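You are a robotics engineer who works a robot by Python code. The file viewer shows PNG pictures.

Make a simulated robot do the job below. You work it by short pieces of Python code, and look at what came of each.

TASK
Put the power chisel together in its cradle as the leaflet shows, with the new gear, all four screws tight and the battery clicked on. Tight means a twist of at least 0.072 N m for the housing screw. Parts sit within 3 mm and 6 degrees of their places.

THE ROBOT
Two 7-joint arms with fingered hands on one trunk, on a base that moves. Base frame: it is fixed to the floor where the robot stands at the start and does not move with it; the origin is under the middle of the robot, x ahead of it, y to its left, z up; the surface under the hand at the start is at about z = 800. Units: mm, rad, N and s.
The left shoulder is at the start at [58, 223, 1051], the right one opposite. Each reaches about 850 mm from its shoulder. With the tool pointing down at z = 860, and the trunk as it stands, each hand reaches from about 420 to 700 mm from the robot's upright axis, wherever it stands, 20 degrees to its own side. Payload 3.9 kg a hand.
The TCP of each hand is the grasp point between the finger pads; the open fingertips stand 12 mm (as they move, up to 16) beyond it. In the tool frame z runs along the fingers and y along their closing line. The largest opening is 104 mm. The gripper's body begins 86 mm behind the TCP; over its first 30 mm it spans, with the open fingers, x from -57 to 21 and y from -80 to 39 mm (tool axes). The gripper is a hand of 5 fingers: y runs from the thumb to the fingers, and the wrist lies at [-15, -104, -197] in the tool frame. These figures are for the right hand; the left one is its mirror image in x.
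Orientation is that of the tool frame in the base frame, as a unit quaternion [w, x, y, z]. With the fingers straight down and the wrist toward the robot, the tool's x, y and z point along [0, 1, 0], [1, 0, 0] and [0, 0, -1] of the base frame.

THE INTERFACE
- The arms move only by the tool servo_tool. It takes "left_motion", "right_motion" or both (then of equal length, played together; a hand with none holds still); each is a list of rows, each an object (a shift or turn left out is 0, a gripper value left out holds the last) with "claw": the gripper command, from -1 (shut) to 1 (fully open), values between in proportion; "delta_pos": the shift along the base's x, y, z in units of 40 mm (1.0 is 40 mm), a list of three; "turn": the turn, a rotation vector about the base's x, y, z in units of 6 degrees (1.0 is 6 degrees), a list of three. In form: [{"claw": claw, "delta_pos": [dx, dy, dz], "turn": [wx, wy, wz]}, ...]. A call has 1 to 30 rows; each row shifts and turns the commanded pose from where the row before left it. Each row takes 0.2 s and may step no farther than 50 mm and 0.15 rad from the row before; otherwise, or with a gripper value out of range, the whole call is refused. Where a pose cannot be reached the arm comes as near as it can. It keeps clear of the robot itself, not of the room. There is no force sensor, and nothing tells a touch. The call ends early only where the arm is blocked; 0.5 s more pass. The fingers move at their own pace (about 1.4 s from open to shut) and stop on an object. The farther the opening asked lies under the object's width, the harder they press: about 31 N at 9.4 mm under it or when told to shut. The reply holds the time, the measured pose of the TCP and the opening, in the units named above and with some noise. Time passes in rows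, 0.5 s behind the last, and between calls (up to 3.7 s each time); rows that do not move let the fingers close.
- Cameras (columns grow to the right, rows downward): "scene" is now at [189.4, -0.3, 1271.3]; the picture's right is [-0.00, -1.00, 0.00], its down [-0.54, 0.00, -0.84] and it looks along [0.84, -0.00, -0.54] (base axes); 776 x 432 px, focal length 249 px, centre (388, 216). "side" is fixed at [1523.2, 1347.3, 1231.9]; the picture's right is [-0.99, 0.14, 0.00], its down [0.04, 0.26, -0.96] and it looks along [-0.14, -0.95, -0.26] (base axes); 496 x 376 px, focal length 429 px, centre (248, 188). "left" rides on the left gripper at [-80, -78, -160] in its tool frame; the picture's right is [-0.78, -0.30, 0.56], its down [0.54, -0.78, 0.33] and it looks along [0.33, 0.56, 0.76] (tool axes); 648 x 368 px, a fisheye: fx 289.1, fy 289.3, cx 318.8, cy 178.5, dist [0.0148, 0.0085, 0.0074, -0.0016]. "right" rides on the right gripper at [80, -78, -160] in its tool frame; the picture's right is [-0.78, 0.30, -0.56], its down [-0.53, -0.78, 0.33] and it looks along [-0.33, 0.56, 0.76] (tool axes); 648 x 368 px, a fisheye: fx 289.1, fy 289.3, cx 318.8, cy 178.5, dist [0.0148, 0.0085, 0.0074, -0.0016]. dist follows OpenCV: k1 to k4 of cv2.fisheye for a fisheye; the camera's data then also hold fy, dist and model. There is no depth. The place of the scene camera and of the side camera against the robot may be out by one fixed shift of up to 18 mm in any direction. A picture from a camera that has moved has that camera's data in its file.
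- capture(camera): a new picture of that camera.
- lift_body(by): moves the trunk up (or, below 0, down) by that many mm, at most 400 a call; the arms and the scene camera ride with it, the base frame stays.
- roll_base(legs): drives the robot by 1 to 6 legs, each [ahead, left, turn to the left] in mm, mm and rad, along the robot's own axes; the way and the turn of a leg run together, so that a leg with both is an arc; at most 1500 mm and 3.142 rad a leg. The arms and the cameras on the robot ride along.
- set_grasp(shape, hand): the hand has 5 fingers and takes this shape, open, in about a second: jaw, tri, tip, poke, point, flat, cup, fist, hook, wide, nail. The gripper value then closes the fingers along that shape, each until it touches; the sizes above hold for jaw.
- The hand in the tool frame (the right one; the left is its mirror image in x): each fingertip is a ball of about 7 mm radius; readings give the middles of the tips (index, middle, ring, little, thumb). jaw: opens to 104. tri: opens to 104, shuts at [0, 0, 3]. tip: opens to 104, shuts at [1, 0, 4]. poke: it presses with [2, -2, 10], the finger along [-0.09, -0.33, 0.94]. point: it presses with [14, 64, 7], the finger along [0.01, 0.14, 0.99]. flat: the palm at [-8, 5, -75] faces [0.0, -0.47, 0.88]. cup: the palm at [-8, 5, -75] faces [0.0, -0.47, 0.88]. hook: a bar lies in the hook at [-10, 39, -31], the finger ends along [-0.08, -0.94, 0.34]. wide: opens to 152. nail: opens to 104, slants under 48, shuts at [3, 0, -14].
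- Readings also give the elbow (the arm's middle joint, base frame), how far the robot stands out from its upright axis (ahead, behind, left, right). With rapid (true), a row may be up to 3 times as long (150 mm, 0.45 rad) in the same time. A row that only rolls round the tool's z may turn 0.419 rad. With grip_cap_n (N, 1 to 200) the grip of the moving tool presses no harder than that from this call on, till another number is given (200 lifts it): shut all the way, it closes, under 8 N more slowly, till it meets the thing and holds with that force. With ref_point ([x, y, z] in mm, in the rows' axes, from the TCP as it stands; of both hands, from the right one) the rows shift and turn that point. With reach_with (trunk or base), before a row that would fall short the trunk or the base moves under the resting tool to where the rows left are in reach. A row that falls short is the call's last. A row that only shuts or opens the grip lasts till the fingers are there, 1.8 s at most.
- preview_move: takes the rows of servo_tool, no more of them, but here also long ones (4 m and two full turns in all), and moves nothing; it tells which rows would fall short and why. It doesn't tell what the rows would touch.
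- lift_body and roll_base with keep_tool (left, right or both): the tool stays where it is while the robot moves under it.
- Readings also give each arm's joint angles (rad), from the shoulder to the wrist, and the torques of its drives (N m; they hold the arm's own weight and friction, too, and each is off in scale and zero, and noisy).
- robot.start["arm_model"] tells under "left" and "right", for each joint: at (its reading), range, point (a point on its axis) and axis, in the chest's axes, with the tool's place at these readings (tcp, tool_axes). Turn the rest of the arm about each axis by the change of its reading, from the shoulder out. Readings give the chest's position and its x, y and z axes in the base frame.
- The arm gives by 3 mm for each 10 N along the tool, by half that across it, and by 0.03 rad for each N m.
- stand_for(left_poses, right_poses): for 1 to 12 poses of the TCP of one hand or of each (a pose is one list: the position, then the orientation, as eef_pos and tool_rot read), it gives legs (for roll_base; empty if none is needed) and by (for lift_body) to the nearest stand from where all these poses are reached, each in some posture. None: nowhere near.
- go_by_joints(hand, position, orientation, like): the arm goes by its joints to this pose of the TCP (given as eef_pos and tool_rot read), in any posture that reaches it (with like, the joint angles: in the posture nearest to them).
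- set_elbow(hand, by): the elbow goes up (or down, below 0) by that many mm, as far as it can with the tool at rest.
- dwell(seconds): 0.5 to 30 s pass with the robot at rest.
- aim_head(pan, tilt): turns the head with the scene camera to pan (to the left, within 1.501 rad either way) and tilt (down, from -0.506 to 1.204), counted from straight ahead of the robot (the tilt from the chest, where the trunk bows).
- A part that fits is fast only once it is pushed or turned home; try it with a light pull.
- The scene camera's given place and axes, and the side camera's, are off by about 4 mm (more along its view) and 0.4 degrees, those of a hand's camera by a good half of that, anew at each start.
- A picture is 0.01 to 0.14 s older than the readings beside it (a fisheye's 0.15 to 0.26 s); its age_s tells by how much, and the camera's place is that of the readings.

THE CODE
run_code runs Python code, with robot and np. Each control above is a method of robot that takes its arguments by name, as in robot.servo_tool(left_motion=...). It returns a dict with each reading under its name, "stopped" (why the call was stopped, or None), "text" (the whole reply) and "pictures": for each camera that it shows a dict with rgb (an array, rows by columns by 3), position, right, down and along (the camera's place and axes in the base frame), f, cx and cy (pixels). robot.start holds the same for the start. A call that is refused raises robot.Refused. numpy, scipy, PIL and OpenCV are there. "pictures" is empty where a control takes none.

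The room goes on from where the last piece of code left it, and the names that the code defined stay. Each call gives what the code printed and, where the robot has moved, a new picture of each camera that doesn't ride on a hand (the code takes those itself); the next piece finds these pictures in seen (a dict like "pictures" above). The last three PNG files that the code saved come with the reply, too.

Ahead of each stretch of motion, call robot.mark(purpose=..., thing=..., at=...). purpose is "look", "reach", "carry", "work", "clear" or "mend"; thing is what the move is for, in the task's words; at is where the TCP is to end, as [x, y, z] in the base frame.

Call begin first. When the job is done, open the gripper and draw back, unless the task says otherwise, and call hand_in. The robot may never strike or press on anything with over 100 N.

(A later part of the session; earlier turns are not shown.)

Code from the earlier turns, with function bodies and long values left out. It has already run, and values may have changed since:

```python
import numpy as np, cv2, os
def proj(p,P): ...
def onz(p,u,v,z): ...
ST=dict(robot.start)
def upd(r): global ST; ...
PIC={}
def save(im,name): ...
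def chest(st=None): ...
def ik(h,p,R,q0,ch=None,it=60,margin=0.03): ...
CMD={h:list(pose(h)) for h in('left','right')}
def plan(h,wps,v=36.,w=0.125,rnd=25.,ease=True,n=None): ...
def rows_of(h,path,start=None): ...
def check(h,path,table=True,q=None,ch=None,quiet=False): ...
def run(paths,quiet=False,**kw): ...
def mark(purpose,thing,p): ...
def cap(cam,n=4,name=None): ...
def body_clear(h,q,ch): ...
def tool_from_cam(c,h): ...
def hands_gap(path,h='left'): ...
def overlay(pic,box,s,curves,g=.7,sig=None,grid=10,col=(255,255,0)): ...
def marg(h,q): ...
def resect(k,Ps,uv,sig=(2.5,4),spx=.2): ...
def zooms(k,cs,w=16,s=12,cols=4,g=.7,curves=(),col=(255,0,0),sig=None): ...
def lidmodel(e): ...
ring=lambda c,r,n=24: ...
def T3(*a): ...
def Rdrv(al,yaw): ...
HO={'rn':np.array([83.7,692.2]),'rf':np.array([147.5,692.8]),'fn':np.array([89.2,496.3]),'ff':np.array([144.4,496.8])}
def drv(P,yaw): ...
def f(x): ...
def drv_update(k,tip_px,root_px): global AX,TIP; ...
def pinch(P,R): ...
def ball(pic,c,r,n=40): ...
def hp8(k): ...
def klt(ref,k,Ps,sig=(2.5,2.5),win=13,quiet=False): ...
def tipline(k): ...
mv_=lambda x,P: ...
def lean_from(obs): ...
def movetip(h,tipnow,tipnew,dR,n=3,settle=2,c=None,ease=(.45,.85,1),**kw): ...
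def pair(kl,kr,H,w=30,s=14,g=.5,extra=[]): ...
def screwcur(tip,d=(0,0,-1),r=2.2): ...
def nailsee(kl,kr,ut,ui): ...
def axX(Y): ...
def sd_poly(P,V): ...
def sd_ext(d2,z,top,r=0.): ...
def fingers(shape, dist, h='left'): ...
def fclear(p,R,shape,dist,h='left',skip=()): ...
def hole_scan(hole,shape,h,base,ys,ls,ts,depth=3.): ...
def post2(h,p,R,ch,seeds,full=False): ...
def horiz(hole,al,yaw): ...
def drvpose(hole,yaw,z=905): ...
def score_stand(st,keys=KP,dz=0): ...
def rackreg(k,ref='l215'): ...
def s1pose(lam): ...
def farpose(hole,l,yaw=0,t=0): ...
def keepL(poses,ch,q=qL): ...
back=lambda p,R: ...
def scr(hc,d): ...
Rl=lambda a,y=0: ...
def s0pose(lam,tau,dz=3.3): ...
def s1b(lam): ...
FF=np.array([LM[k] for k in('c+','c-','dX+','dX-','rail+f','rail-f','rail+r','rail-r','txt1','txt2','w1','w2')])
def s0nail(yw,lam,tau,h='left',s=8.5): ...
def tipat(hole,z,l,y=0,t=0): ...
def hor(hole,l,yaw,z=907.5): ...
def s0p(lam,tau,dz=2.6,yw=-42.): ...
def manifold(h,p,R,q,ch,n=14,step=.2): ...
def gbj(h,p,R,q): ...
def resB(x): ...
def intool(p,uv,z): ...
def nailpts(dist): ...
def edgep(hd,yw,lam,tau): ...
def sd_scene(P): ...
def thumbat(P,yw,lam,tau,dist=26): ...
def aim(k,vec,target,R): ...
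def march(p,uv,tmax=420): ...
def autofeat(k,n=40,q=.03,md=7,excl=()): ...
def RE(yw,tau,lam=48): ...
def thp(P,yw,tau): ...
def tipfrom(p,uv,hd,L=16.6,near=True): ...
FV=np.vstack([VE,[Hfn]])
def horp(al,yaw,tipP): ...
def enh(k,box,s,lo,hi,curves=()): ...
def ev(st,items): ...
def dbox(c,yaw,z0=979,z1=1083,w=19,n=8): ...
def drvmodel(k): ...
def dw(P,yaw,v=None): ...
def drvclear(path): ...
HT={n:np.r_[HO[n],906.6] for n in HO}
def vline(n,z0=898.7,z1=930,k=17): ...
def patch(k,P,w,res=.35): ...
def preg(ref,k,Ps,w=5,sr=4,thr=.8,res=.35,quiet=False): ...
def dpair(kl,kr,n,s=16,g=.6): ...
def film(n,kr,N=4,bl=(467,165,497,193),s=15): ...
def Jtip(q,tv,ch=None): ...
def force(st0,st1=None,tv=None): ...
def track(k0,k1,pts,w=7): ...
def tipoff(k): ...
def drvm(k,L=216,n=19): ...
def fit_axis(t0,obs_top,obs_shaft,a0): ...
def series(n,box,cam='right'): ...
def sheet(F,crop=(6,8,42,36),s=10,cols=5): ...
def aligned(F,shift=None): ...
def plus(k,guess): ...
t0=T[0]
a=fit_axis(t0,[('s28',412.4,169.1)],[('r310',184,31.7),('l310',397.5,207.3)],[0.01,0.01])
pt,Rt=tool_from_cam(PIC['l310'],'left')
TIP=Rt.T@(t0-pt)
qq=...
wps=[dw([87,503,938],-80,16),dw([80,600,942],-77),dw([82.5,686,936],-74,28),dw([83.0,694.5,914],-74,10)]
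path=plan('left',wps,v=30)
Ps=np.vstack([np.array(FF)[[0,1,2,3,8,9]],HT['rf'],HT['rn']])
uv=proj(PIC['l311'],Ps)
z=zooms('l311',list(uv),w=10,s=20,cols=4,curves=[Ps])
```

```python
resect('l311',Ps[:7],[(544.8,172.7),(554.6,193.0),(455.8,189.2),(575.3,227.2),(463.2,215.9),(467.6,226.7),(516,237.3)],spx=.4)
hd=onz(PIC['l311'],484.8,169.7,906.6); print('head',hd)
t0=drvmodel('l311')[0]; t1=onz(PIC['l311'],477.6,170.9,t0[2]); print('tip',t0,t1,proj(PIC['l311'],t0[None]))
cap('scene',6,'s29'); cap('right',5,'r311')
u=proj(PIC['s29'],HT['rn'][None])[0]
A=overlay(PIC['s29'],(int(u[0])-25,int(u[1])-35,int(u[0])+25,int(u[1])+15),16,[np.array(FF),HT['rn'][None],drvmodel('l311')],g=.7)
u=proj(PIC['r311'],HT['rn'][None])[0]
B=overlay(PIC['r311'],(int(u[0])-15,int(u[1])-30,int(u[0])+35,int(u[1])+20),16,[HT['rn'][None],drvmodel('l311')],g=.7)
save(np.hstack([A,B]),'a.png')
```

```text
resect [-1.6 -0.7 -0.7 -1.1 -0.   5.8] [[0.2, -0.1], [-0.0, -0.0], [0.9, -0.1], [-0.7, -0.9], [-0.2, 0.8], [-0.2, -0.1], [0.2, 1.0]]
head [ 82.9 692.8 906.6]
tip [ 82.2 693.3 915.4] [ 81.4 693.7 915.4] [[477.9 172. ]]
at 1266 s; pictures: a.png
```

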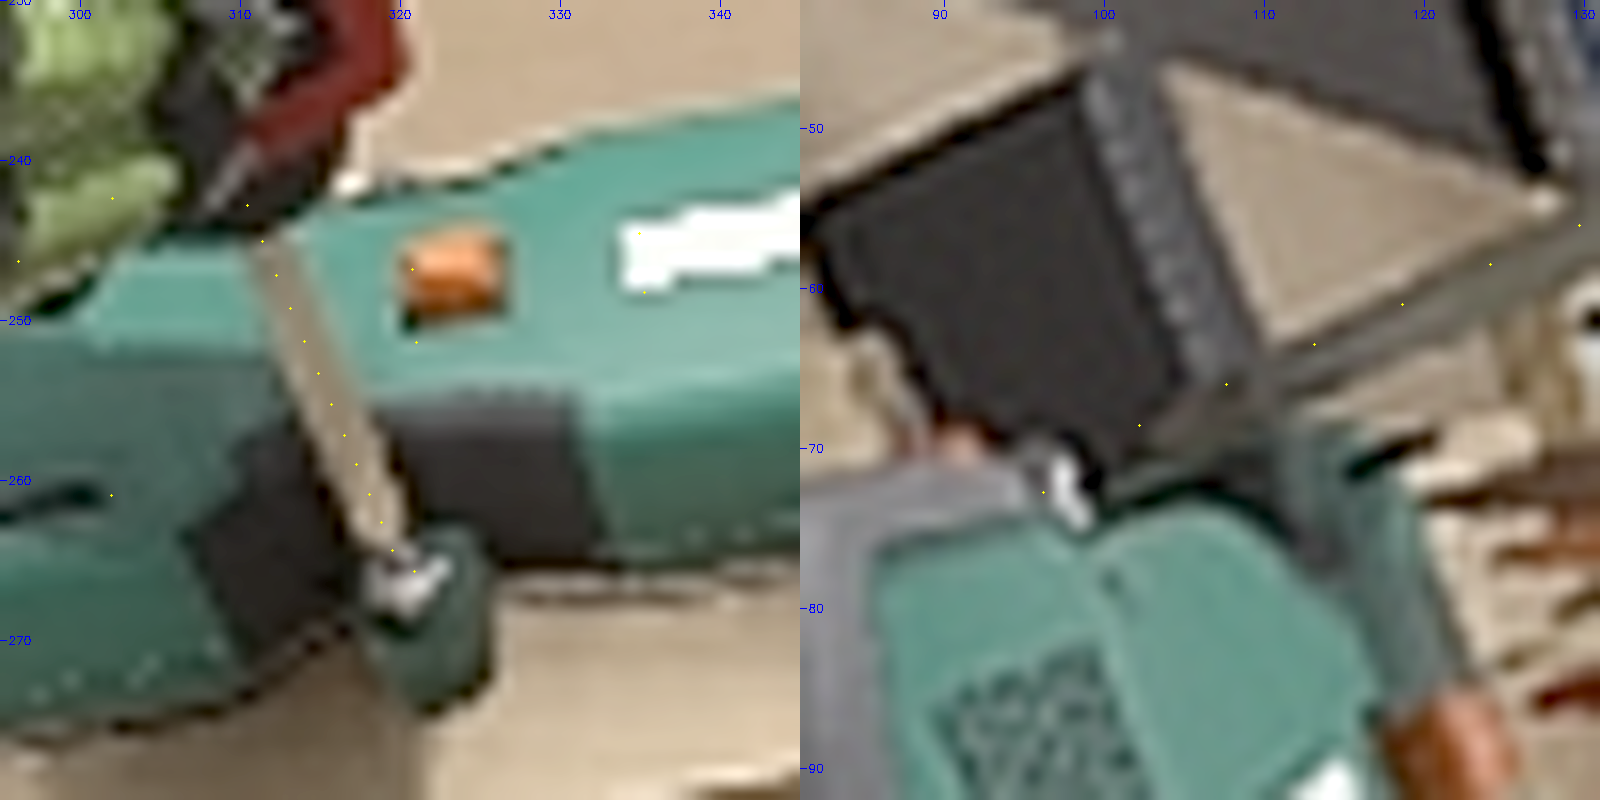

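```python
Rw=CMD['left'][1].copy(); c0=CMD['left'][0].copy(); c1=c0+[1.9,-1.1,-8.6]
pth=[(c0+(c1-c0)*np.array([a,a,b]),Rw,-1) for a,b in((.5,.15),(1,.45),(1,.75),(1,.95),(1,1),(1,1))]
mark('work','housing screw',c1+[0,0,-12])
run({'left':pth})
cap('left',4,'l312'); FF3=np.vstack([np.array(FF)[[0,1,2,3,4,5,6,7,8,9]],HT['rf']]); klt('l311','l312',FF3)
print(drvmodel('l312')[0],force(PIC['l311']['st'])[0])
save(np.hstack([dpair('l312',None,'rn'),overlay(PIC['l312'],(455,150,505,194),16,[],g=.6)]),'a.png')
```

```text
left at [  80.9  698.5 1046.5] rot [  16.5  -78.9 -147.4] err [-1.3  0.4  1.7] [-0.0, -0.13, -0.11] open 31.7 q [  47.  102.  -60.  126.  155.  -55. -162.] elbow [ -55. 1101. 1260.] t 1268.2
klt l312 10 of 11 med 0.13 [-2.8 -0.2  0.9  0.2 -0.2  7. ] sd [0.4 0.3 0.5]
[ 83.1 690.8 907.4] [-0.1  1.7  6.8]
at 1271 s; pictures: scene, side, a.png
```

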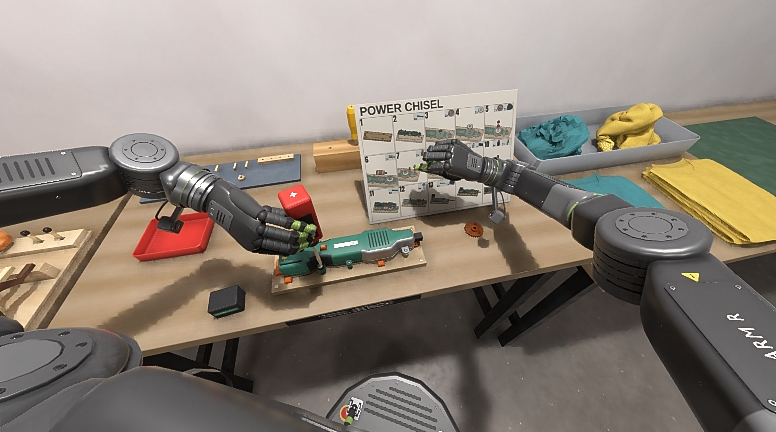

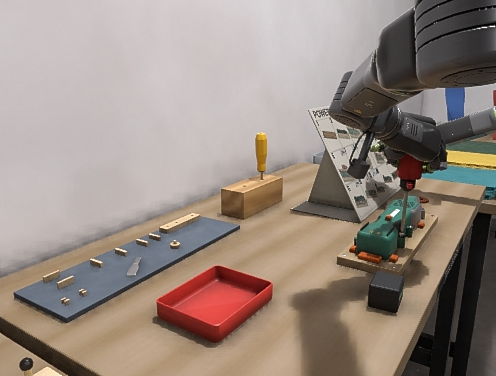

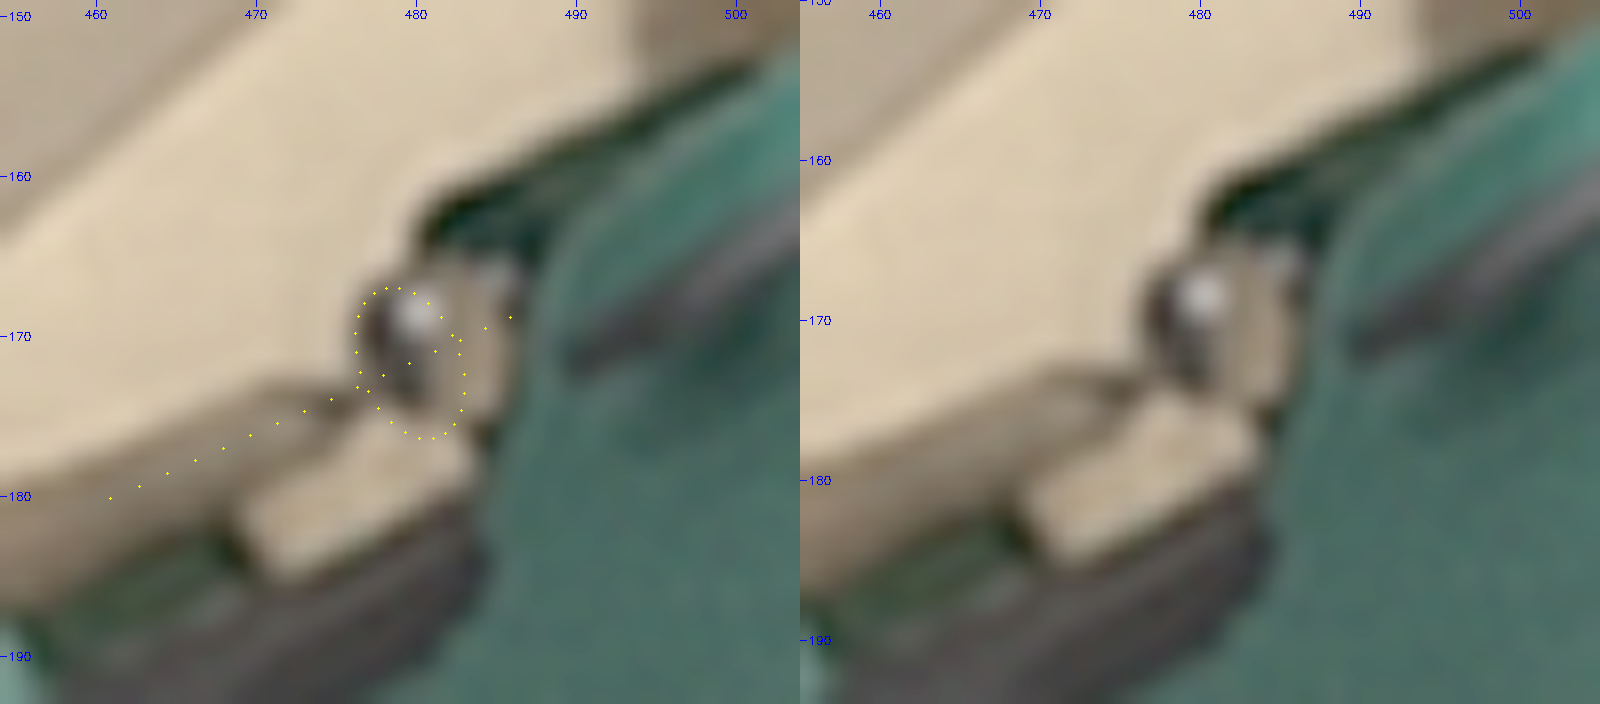

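```python
print(PIC['l311']['st']['left_joint torques'],ST['left_joint torques'])
cap('scene',6,'s30'); cap('right',6,'r312'); cap('left',3,'l313'); klt('l311','l313',FF3)
u=proj(PIC['s29'],HT['rn'][None])[0]; bs=(int(u[0])-15,int(u[1])-20,int(u[0])+15,int(u[1])+10)
u=proj(PIC['r311'],HT['rn'][None])[0]; br=(int(u[0])-10,int(u[1])-18,int(u[0])+20,int(u[1])+12)
save(np.vstack([np.hstack([overlay(PIC[k],bs,18,[],g=.7),overlay(PIC[kr],br,18,[],g=.5),overlay(PIC[kl],(465,157,495,187),18,[],g=.6)]) for k,kr,kl in(('s29','r311','l311'),('s30','r312','l313'))]),'a.png')
print(track('l311','l313',[(378,193),(373,209),(348,192),(372,236),(364,256)]))
```

```text
[4.14, 9.76, 6.55, 0.29, 1.34, -0.16, -0.06] [3.26, 8.46, 5.01, 0.45, 0.59, 0.0, 0.14]
klt l313 10 of 11 med 0.1 [-2.8 -0.2  0.9  0.4 -0.1  6.7] sd [0.4 0.3 0.5]
[(-1.4, 0.8, 0.98), (-1.3, 1.3, 1.0), (-1.3, 0.7, 1.0), (-1.8, 1.2, 1.0), (-1.7, 0.8, 1.0)]
at 1280 s; pictures: a.png
```

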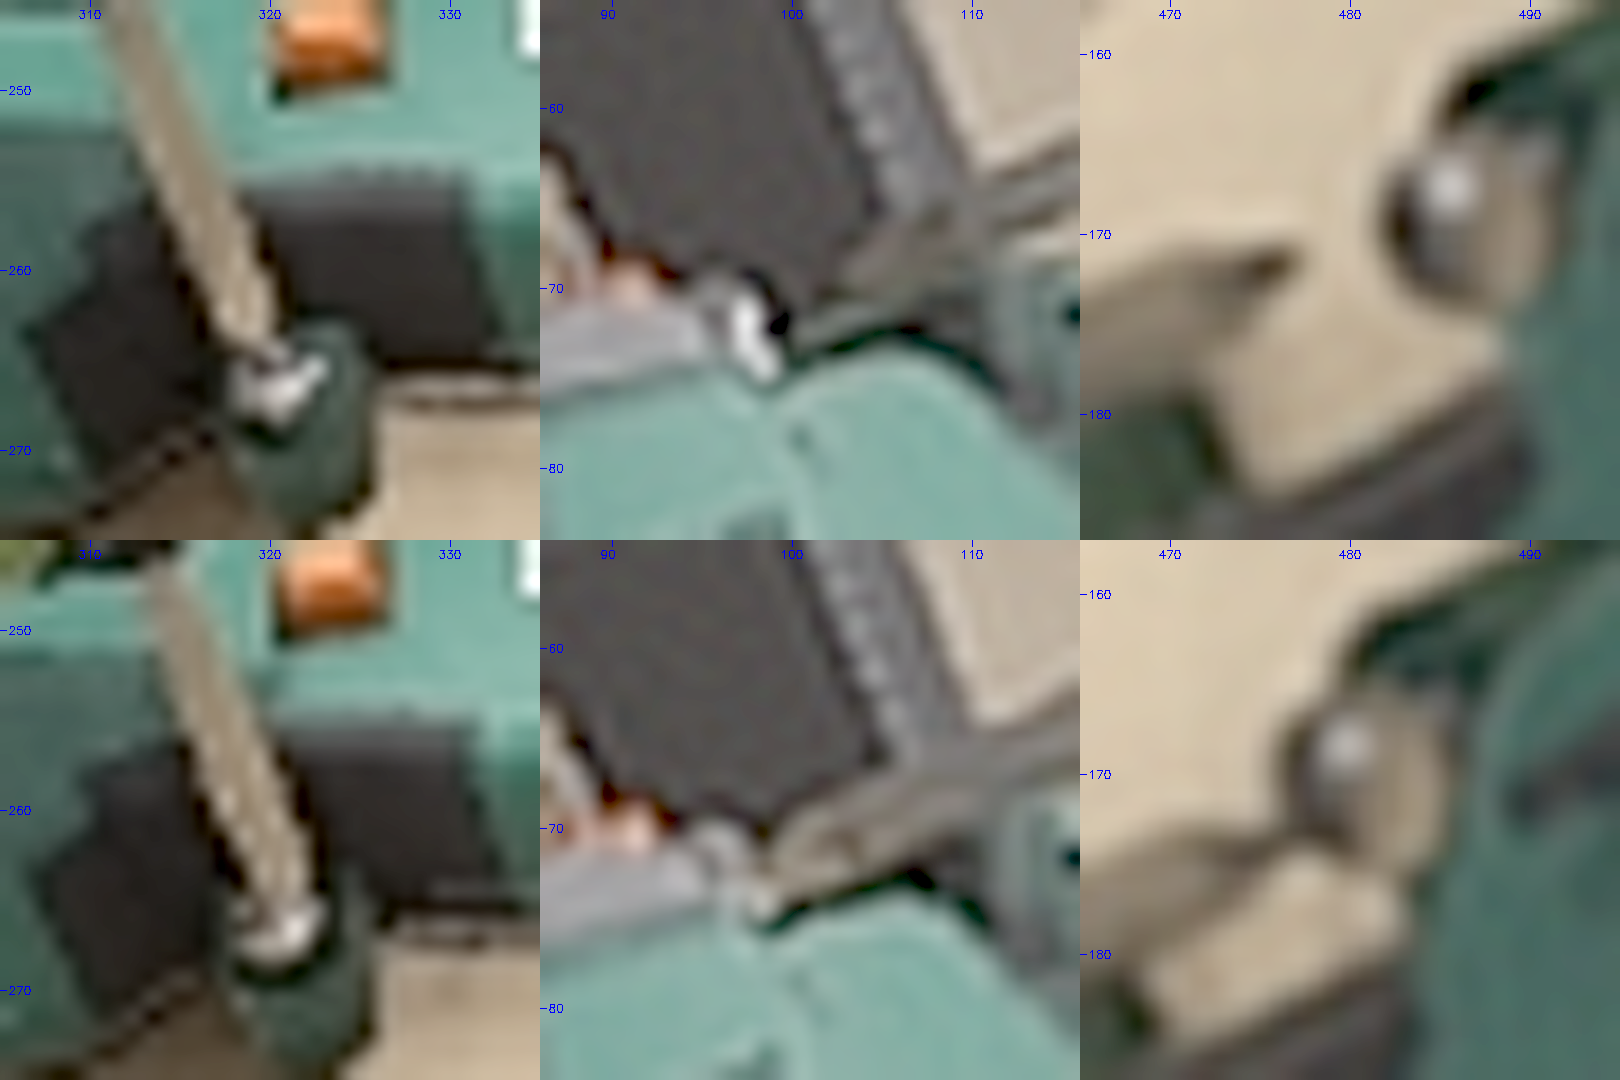

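```python
c0=CMD['left'][0].copy(); c1=c0+[0,0.5,3.5]; c2=c0+[-0.2,3.2,3.5]
mark('mend','housing screw',c2)
run({'left':[(c1,Rw,-1),((c1+c2)/2,Rw,-1),(c2,Rw,-1),(c2,Rw,-1)]})
cap('scene',5,'s31'); cap('right',5,'r314'); cap('left',4,'l314'); klt('l311','l314',FF3)
print(drvmodel('l314')[0],ST['left_joint torques'])
save(np.hstack([overlay(PIC['s31'],bs,18,[],g=.7),overlay(PIC['r314'],br,18,[],g=.5),overlay(PIC['l314'],(465,157,495,187),18,[vline('rn',898.6,918.6,11)],g=.6)]),'a.png')
print(track('l311','l314',[(378,193),(373,209),(348,192),(372,236),(364,256)]))
```

```text
left at [  81.5  701.4 1050.6] rot [  16.5  -78.4 -147.4] err [-0.5  0.1  2.3] [0.24, 0.01, 0.08] open 32.0 q [  50.  103.  -62.  126.  154.  -56. -162.] elbow [ -58. 1104. 1258.] t 1281.6
klt l314 11 of 11 med 0.08 [-2.3 -0.6 -0.5  0.1  0.3  7.1] sd [0.4 0.3 0.5]
[ 83.5 694.4 910.7] [4.79, 8.12, 6.45, 0.88, 1.45, 0.01, -0.11]
[(-0.6, 0.3, 0.99), (-0.6, 0.6, 0.99), (-0.6, 0.3, 1.0), (-1.1, 0.4, 1.0), (-0.8, 0.4, 1.0)]
at 1289 s; pictures: scene, side, a.png
```

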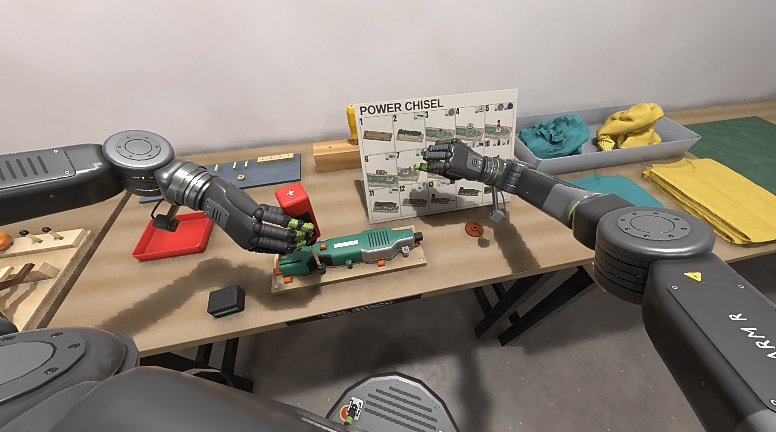

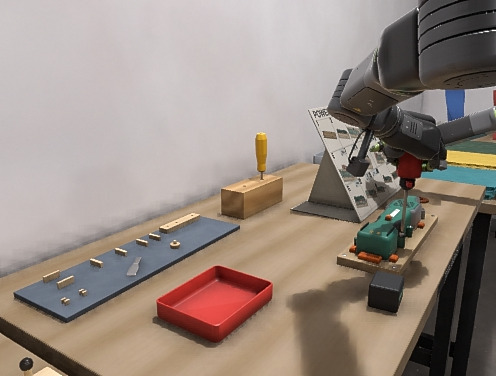

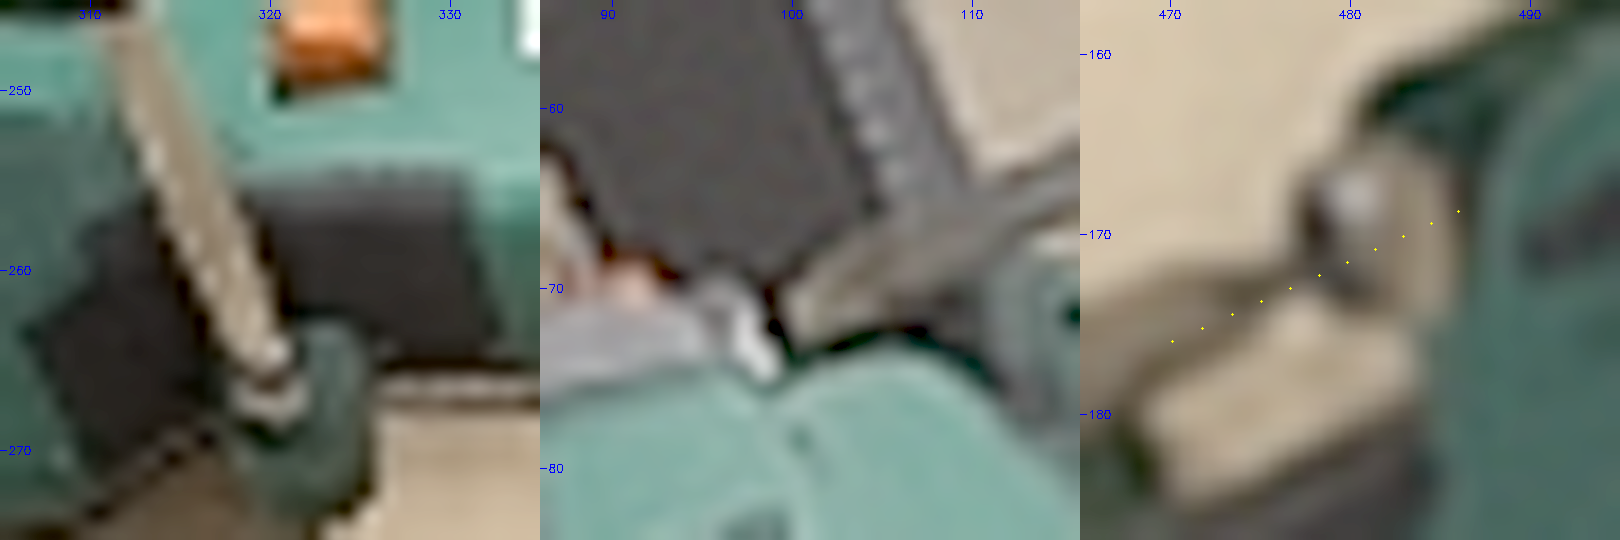

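```python
base=dict(ST)
c0=CMD['left'][0].copy(); c1=c0+[-.9,1.4,-5]
mark('work','housing screw',c1+[0,0,-11])
run({'left':[(c0+(c1-c0)*np.array([a,a,b]),Rw,-1) for a,b in((1,.1),(1,.45),(1,.8),(1,1),(1,1))]})
cap('scene',4,'s32'); cap('right',4,'r315'); cap('left',3,'l315'); klt('l311','l315',FF3)
print(drvmodel('l315')[0],ST['left_joint torques'],force(base)[0])
save(np.hstack([overlay(PIC['s32'],bs,18,[],g=.7),overlay(PIC['r315'],br,18,[],g=.5),overlay(PIC['l315'],(465,157,495,187),18,[vline('rn',898.6,918.6,11)],g=.6)]),'a.png')
```

```text
left at [  80.   701.3 1046. ] rot [  16.5  -78.8 -147.2] err [-1.1 -1.4  2.7] [-0.04, -0.07, 0.03] open 31.9 q [  52.  103.  -65.  126.  154.  -57. -162.] elbow [ -60. 1105. 1254.] t 1291.4
klt l315 10 of 11 med 0.11 [-2.5  0.3 -0.3  0.2  0.3  6.9] sd [0.4 0.3 0.5]
[ 82.3 695.4 906.3] [2.69, 7.4, 4.55, 0.24, 0.46, 0.1, 0.02] [-0.5  0.9  7.9]
at 1298 s; pictures: scene, side, a.png
```

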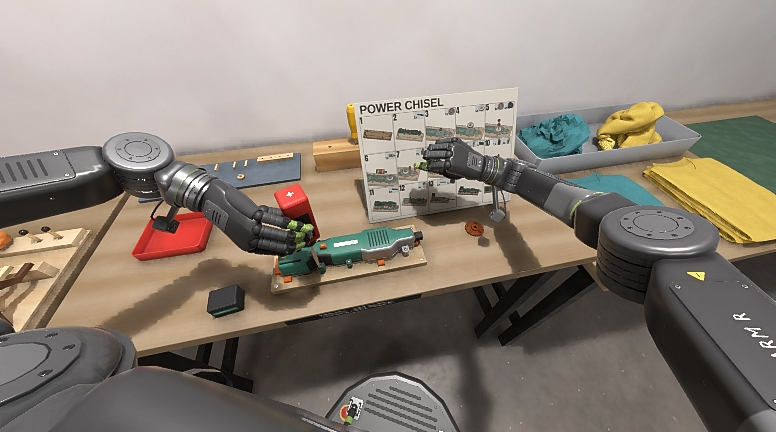

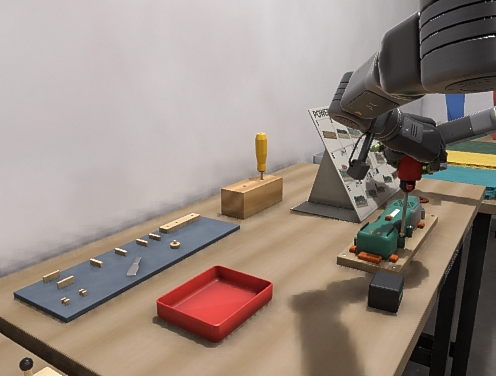

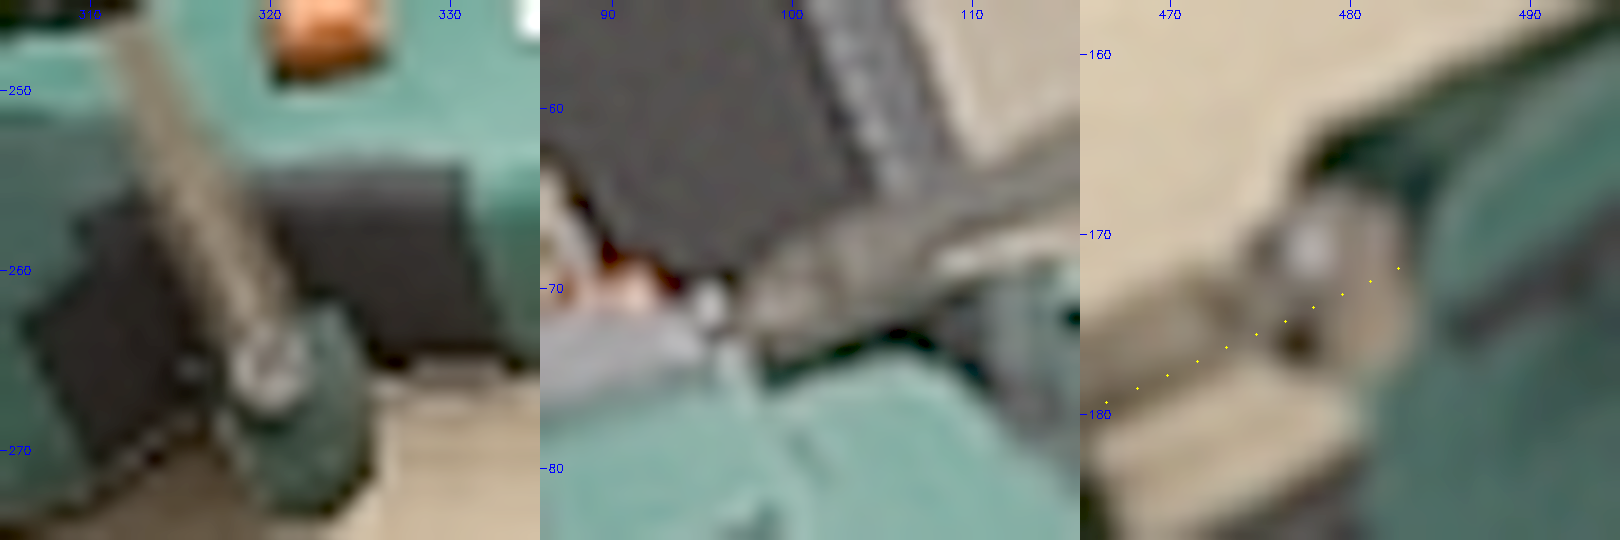

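```python
c0=CMD['left'][0].copy(); c1=c0+[0,0,-6]
run({'left':[(c0+(c1-c0)*a,Rw,-1) for a in np.linspace(1/6,1,6)]})
LOG=[]; F3=[]
for i in range(22):
    upd(robot.dwell(seconds=.5)); LOG.append([ST['time']]+list(ST['left_joint torques'])+list(force(base)[0]))
    if i%3==0: F3+=series(1,(460,155,500,190),'left')
np.set_printoptions(suppress=True,precision=2,linewidth=160); print(np.array(LOG)); np.set_printoptions(precision=1)
save(sheet(F3,crop=(0,0,40,35),s=11,cols=4),'a.png')
```

```text
left at [  78.7  702.4 1043.2] rot [  16.3  -79.3 -147.1] err [-2.4 -0.3  5.9] [-0.4, -0.02, -0.1] open 31.4 q [  52.  103.  -65.  126.  154.  -56. -163.] elbow [ -60. 1105. 1254.] t 1301.3
Traceback (most recent call last):
  File "code677", line 7, in <module>
    np.set_printoptions(suppress=True,precision=2,linewidth=160); print(np.array(LOG)); np.set_printoptions(precision=1)
                                                                        ~~~~~~~~^^^^^
ValueError: setting an array element with a sequence. The requested array has an inhomogeneous shape after 1 dimensions. The detected shape was (44,) + inhomogeneous part.
at 1325 s; pictures: scene, side
```

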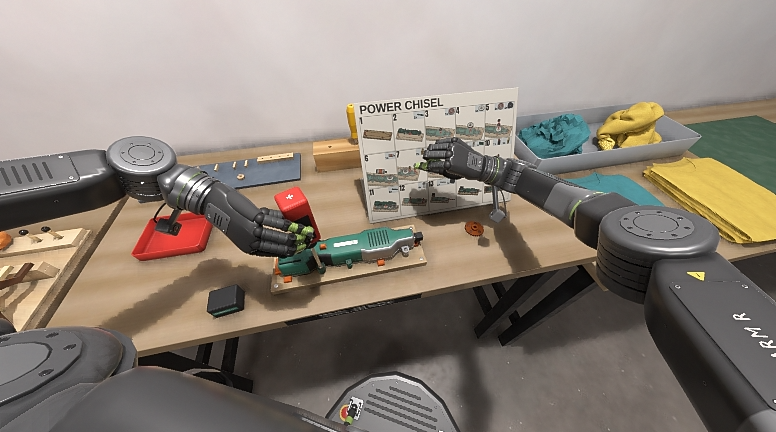

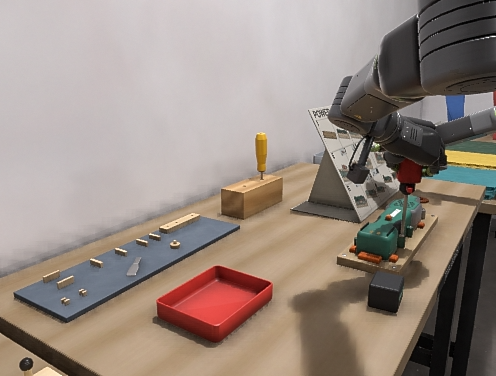

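```python
L3=np.array([r_ for r_ in LOG if isinstance(r_,list) and len(r_)==11]); print(np.array2string(L3,precision=2,suppress_small=True,max_line_width=160))
F3+=series(1,(460,155,500,190),'left')
save(sheet(F3,crop=(0,0,40,35),s=11,cols=4),'a.png')
print(np.array2string(Jtip(np.array(ST['left_joint angles']),TIP),precision=3,suppress_small=True))
```

```text
[[1302.1     0.63    6.62    3.63   -0.09   -0.28   -0.1     0.32   -0.1     0.6    13.2 ]
 [1303.5     2.72    6.93    4.87    1.84    0.58   -0.51    0.1     1.2     1.1     7.6 ]
 [1304.4     2.61    6.6     4.15    0.      0.56   -0.32    0.17    0.5     0.4     8.  ]
 [1305.2     2.3     7.24    4.64    0.2     0.34   -0.06    0.06   -0.3     0.5     8.3 ]
 [1306.6     3.02    7.2     4.66   -0.2     0.25    0.05    0.08   -0.7     0.      7.8 ]
 [1307.5     2.84    7.34    4.58    0.17    0.24    0.07    0.06   -0.6     0.4     8.3 ]
 [1308.3     2.85    7.58    4.66   -0.14    0.26    0.06    0.1    -0.7    -0.3     7.6 ]
 [1309.7     2.56    7.57    4.71   -0.21    0.25    0.06    0.09   -0.7    -0.2     7.8 ]
 [1310.6     2.73    7.55    4.56   -0.06    0.26    0.06    0.09   -0.6    -0.      7.9 ]
 [1311.4     2.72    7.49    4.62    0.01    0.28    0.09    0.11   -0.6     0.1     7.9 ]
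 [1312.8     2.74    7.66    4.67    0.13    0.32   -0.04    0.1    -0.4    -0.2     7.4 ]
 [1313.7     2.87    7.64    4.71   -0.05    0.32    0.      0.1    -0.5    -0.4     7.2 ]
 [1314.5     2.81    7.71    4.88    0.49    0.41   -0.03    0.24   -0.     -0.4     6.8 ]
 [1315.9     3.09    7.45    4.85    0.21    0.54   -0.13    0.16    0.     -0.4     6.2 ]
 [1316.8     2.55    7.23    4.68    0.35    0.53   -0.16    0.13    0.2     0.3     7.3 ]
 [1317.6     2.9     7.21    4.85    0.44    0.5    -0.15    0.18    0.2    -0.      6.9 ]
 [1319.      3.02    7.74    4.6     0.14    0.24   -0.07    0.16   -0.4    -0.7     7.3 ]
 [1319.9     2.66    7.59    4.83   -0.45    0.17    0.13    0.08   -1.     -0.5     7.7 ]
 [1320.7     2.65    7.48    4.99   -0.26    0.16    0.12    0.1    -0.9    -0.4     7.7 ]
 [1322.1     2.67    7.53    4.63   -0.3     0.13    0.1     0.1    -0.9    -0.3     8.2 ]
 [1323.      2.71    7.8     4.68    0.45    0.3     0.03    0.21   -0.2    -0.3     7.6 ]
 [1323.9     2.95    7.92    4.98    0.38    0.42   -0.06    0.15   -0.2    -0.6     6.3 ]]
[[ 0.273 -0.15   0.283 -0.482 -0.876  0.002]
 [ 0.178  0.378  0.021  0.556 -0.305  0.774]
 [ 0.278 -0.137  0.282 -0.328 -0.935 -0.133]
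 [-0.463 -0.199  0.05  -0.19   0.203 -0.961]
 [-0.159 -0.161  0.138 -0.556  0.784  0.276]
 [ 0.278 -0.089  0.013 -0.183 -0.439  0.879]
 [-0.126  0.075 -0.03   0.363  0.801  0.476]]
at 1327 s; pictures: a.png
```

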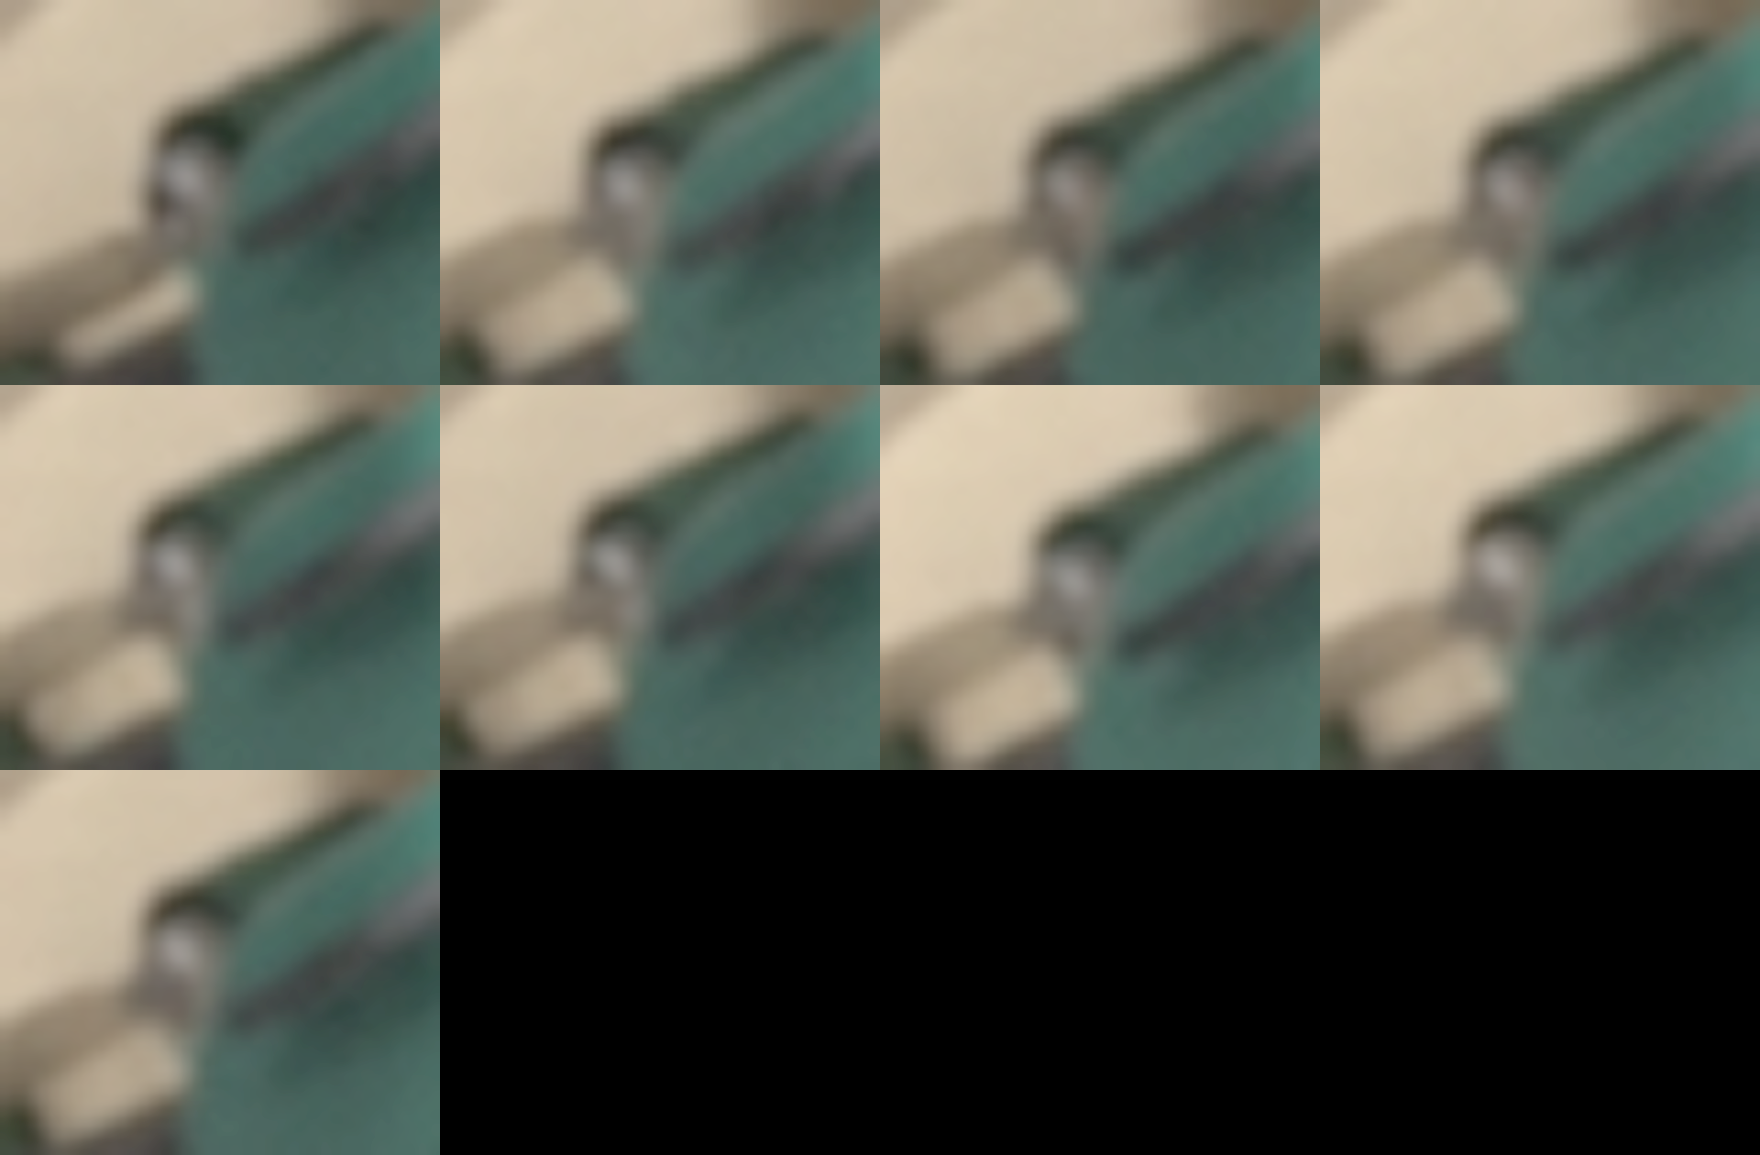

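```python
cap('left',4,'l316'); klt('l311','l316',FF3); cap('right',4,'r316')
print(drvmodel('l316')[0],track('l311','l316',[(378,193),(373,209),(348,192),(372,236),(364,256)]))
def rings(n,z): return [ring(np.r_[HO[n],z],4.15,24)]
o=np.array([-.8,.6,0])
save(np.hstack([overlay(PIC[k],(462,155,497,190),17,[vline('rn',898.6,918.6,11)+o,ring(np.r_[HO['rn'],z]+o,4.15,24)],g=.6) for k,z in(('l314',906.6),('l316',902.3))]+[overlay(PIC['r316'],(br[0]-2,br[1],br[0]+33,br[1]+35),17,[],g=.5)]),'a.png')
```

```text
klt l316 10 of 11 med 0.17 [-2.6 -0.6  0.7  1.1  0.3  9. ] sd [0.38 0.38 0.58]
[ 82.29 694.73 901.02] [(-0.8, 2.1, 0.98), (-0.8, 1.4, 1.0), (-0.8, 1.4, 1.0), (-2.3, 2.2, 0.98), (-2.3, 2.3, 0.99)]
at 1333 s; pictures: a.png
```

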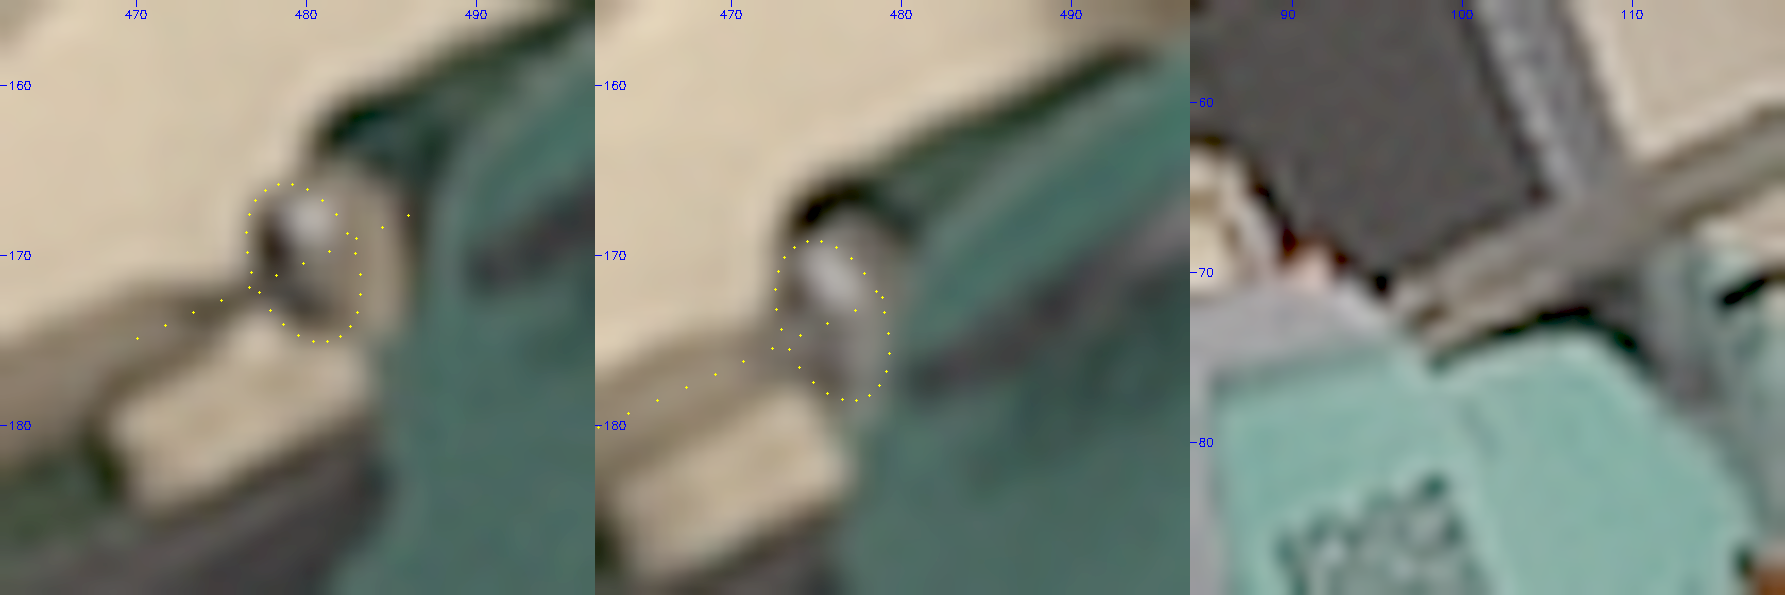

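```python
def tlog(n):
    out=[]
    for i in range(n):
        upd(robot.dwell(seconds=.5)); out.append([ST['time']]+list(ST['left_joint torques'])+list(force(base)[0]))
    return np.array(out)
def pr(L): print(np.array2string(np.c_[L,-(.453*L[:,6]+L[:,7])],precision=2,suppress_small=True,max_line_width=160))
c0=CMD['left'][0].copy(); c1=c0+[0,0,-5]
run({'left':[(c0+(c1-c0)*a,Rw,-1) for a in np.linspace(1/5,1,5)]})
L4=tlog(9); pr(L4)
F4=series(4,(460,155,500,190),'left'); save(sheet(F4,crop=(0,0,40,35),s=11,cols=4),'a.png')
```

```text
left at [  79.68  702.21 1037.8 ] rot [  16.17  -79.23 -147.18] err [-1.39 -0.49  5.49] [-0.31, 0.06, -0.2] open 31.4 q [  51.  102.  -66.  126.  154.  -56. -164.] elbow [ -57. 1101. 1254.] t 1335.7
[[1336.6     0.62    7.62    2.64   -0.83   -0.99    0.1     0.29   -1.2    -0.6    15.5    -0.34]
 [1337.4     0.25    7.73    2.55   -0.98   -0.95    0.13    0.26   -1.2    -0.4    15.7    -0.32]
 [1338.4     0.68    7.79    2.53   -0.35   -0.93    0.11    0.32   -1.     -0.3    15.6    -0.37]
 [1339.2     0.46    7.44    2.57   -0.81   -0.9     0.06    0.3    -1.     -0.3    15.6    -0.33]
 [1340.1     0.43    7.41    2.27   -0.12   -0.93   -0.02    0.37   -0.5     0.1    16.5    -0.36]
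 [1340.9     0.11    7.72    2.23   -0.43   -0.85   -0.08    0.35   -0.5    -0.3    15.9    -0.31]
 [1341.8     0.29    7.4     1.96   -0.5    -0.87   -0.1     0.36   -0.4    -0.1    16.4    -0.31]
 [1342.7    -0.07    7.22    2.32   -0.63   -0.86   -0.08    0.32   -0.6     0.1    16.4    -0.28]
 [1343.5     0.07    7.06    1.94   -0.38   -0.85   -0.09    0.34   -0.4     0.6    17.1    -0.3 ]]
at 1346 s; pictures: scene, side, a.png
```

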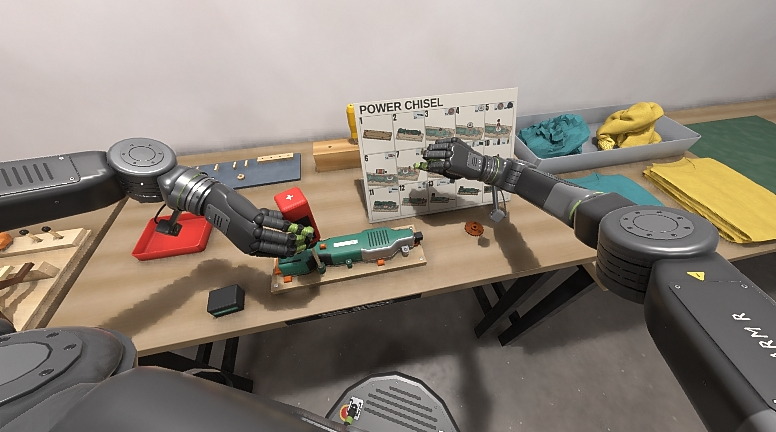

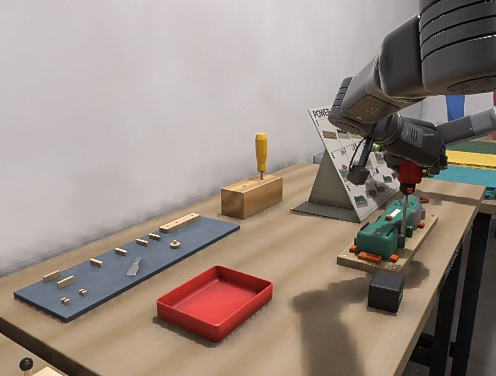

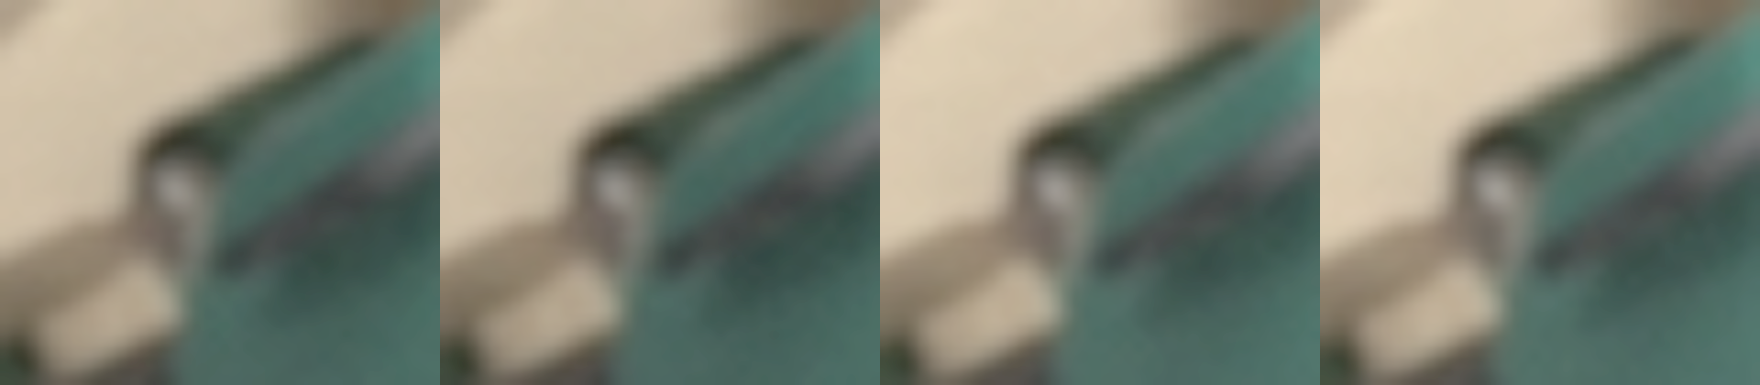

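```python
TIP=TIP+Rw.T@np.array([0.3,-2.2,0])
c0=CMD['left'][0].copy()
t_now=c0+Rw@TIP; print(t_now)
wps=[(c0+[0,0,45],Rw,-1,12),dw([116,694,948],-80,20),dw([147.8,692.5,940],-84,18),dw([147.8,692.5,914],-84,10)]
path=plan('left',wps); check('left',path); print([(p+R@TIP).round().tolist() for p,R,c in path])
print(robot.preview_move(left_motion=rows_of('left',path))['text'][:60])
mark('carry','powered screwdriver',path[-1][0])
run({'left':path+[path[-1]]*3})
cap('left',5,'l317'); base=dict(ST)
Ps=np.vstack([np.array(FF)[[0,1,2,3,8,9]],HT['rn']-[0,0,4.3],HT['rf']])
uv=proj(PIC['l317'],Ps); print(uv.round(1),drvmodel('l317')[0])
z=zooms('l317',list(uv),w=10,s=20,cols=4,curves=[Ps]); save(z[0],'a.png')
save(dpair('l317',None,'rf'),'b.png')
```

```text
[ 84.1 695.8 892.9]
left 12 rows; ik err 0.0 q [  53.   86.  -56.  105.  148.  -78. -159.] {}
[[84.0, 696.0, 897.0], [84.0, 696.0, 907.0], [84.0, 696.0, 918.0], [84.0, 696.0, 929.0], [91.0, 695.0, 939.0], [107.0, 695.0, 945.0], [124.0, 694.0, 946.0], [139.0, 693.0, 942.0], [147.0, 693.0, 935.0], [148.0, 692.0, 926.0], [148.0, 692.0, 917.0], [148.0, 692.0, 914.0]]
every row is in reach
left fingertips at the last pose, as n
left at [ 145.34  698.6  1055.5 ] rot [   9.98  -83.63 -155.03] err [-0.67 -1.22  2.09] [-0.06, 0.05, 0.16] open 30.6 q [  53.   87.  -56.  106.  149.  -76. -158.] elbow [   6. 1072. 1203.] t 1351.6
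[[480.6  76. ]
 [493.1  90. ]
 [431.6 147.9]
 [530.6 129.5]
 [434.8 162. ]
 [440.3 170.5]
 [449.4 111.8]
 [485.7 167.5]] [147.71 689.03 915.79]
at 1355 s; pictures: scene, side, a.png, b.png
```

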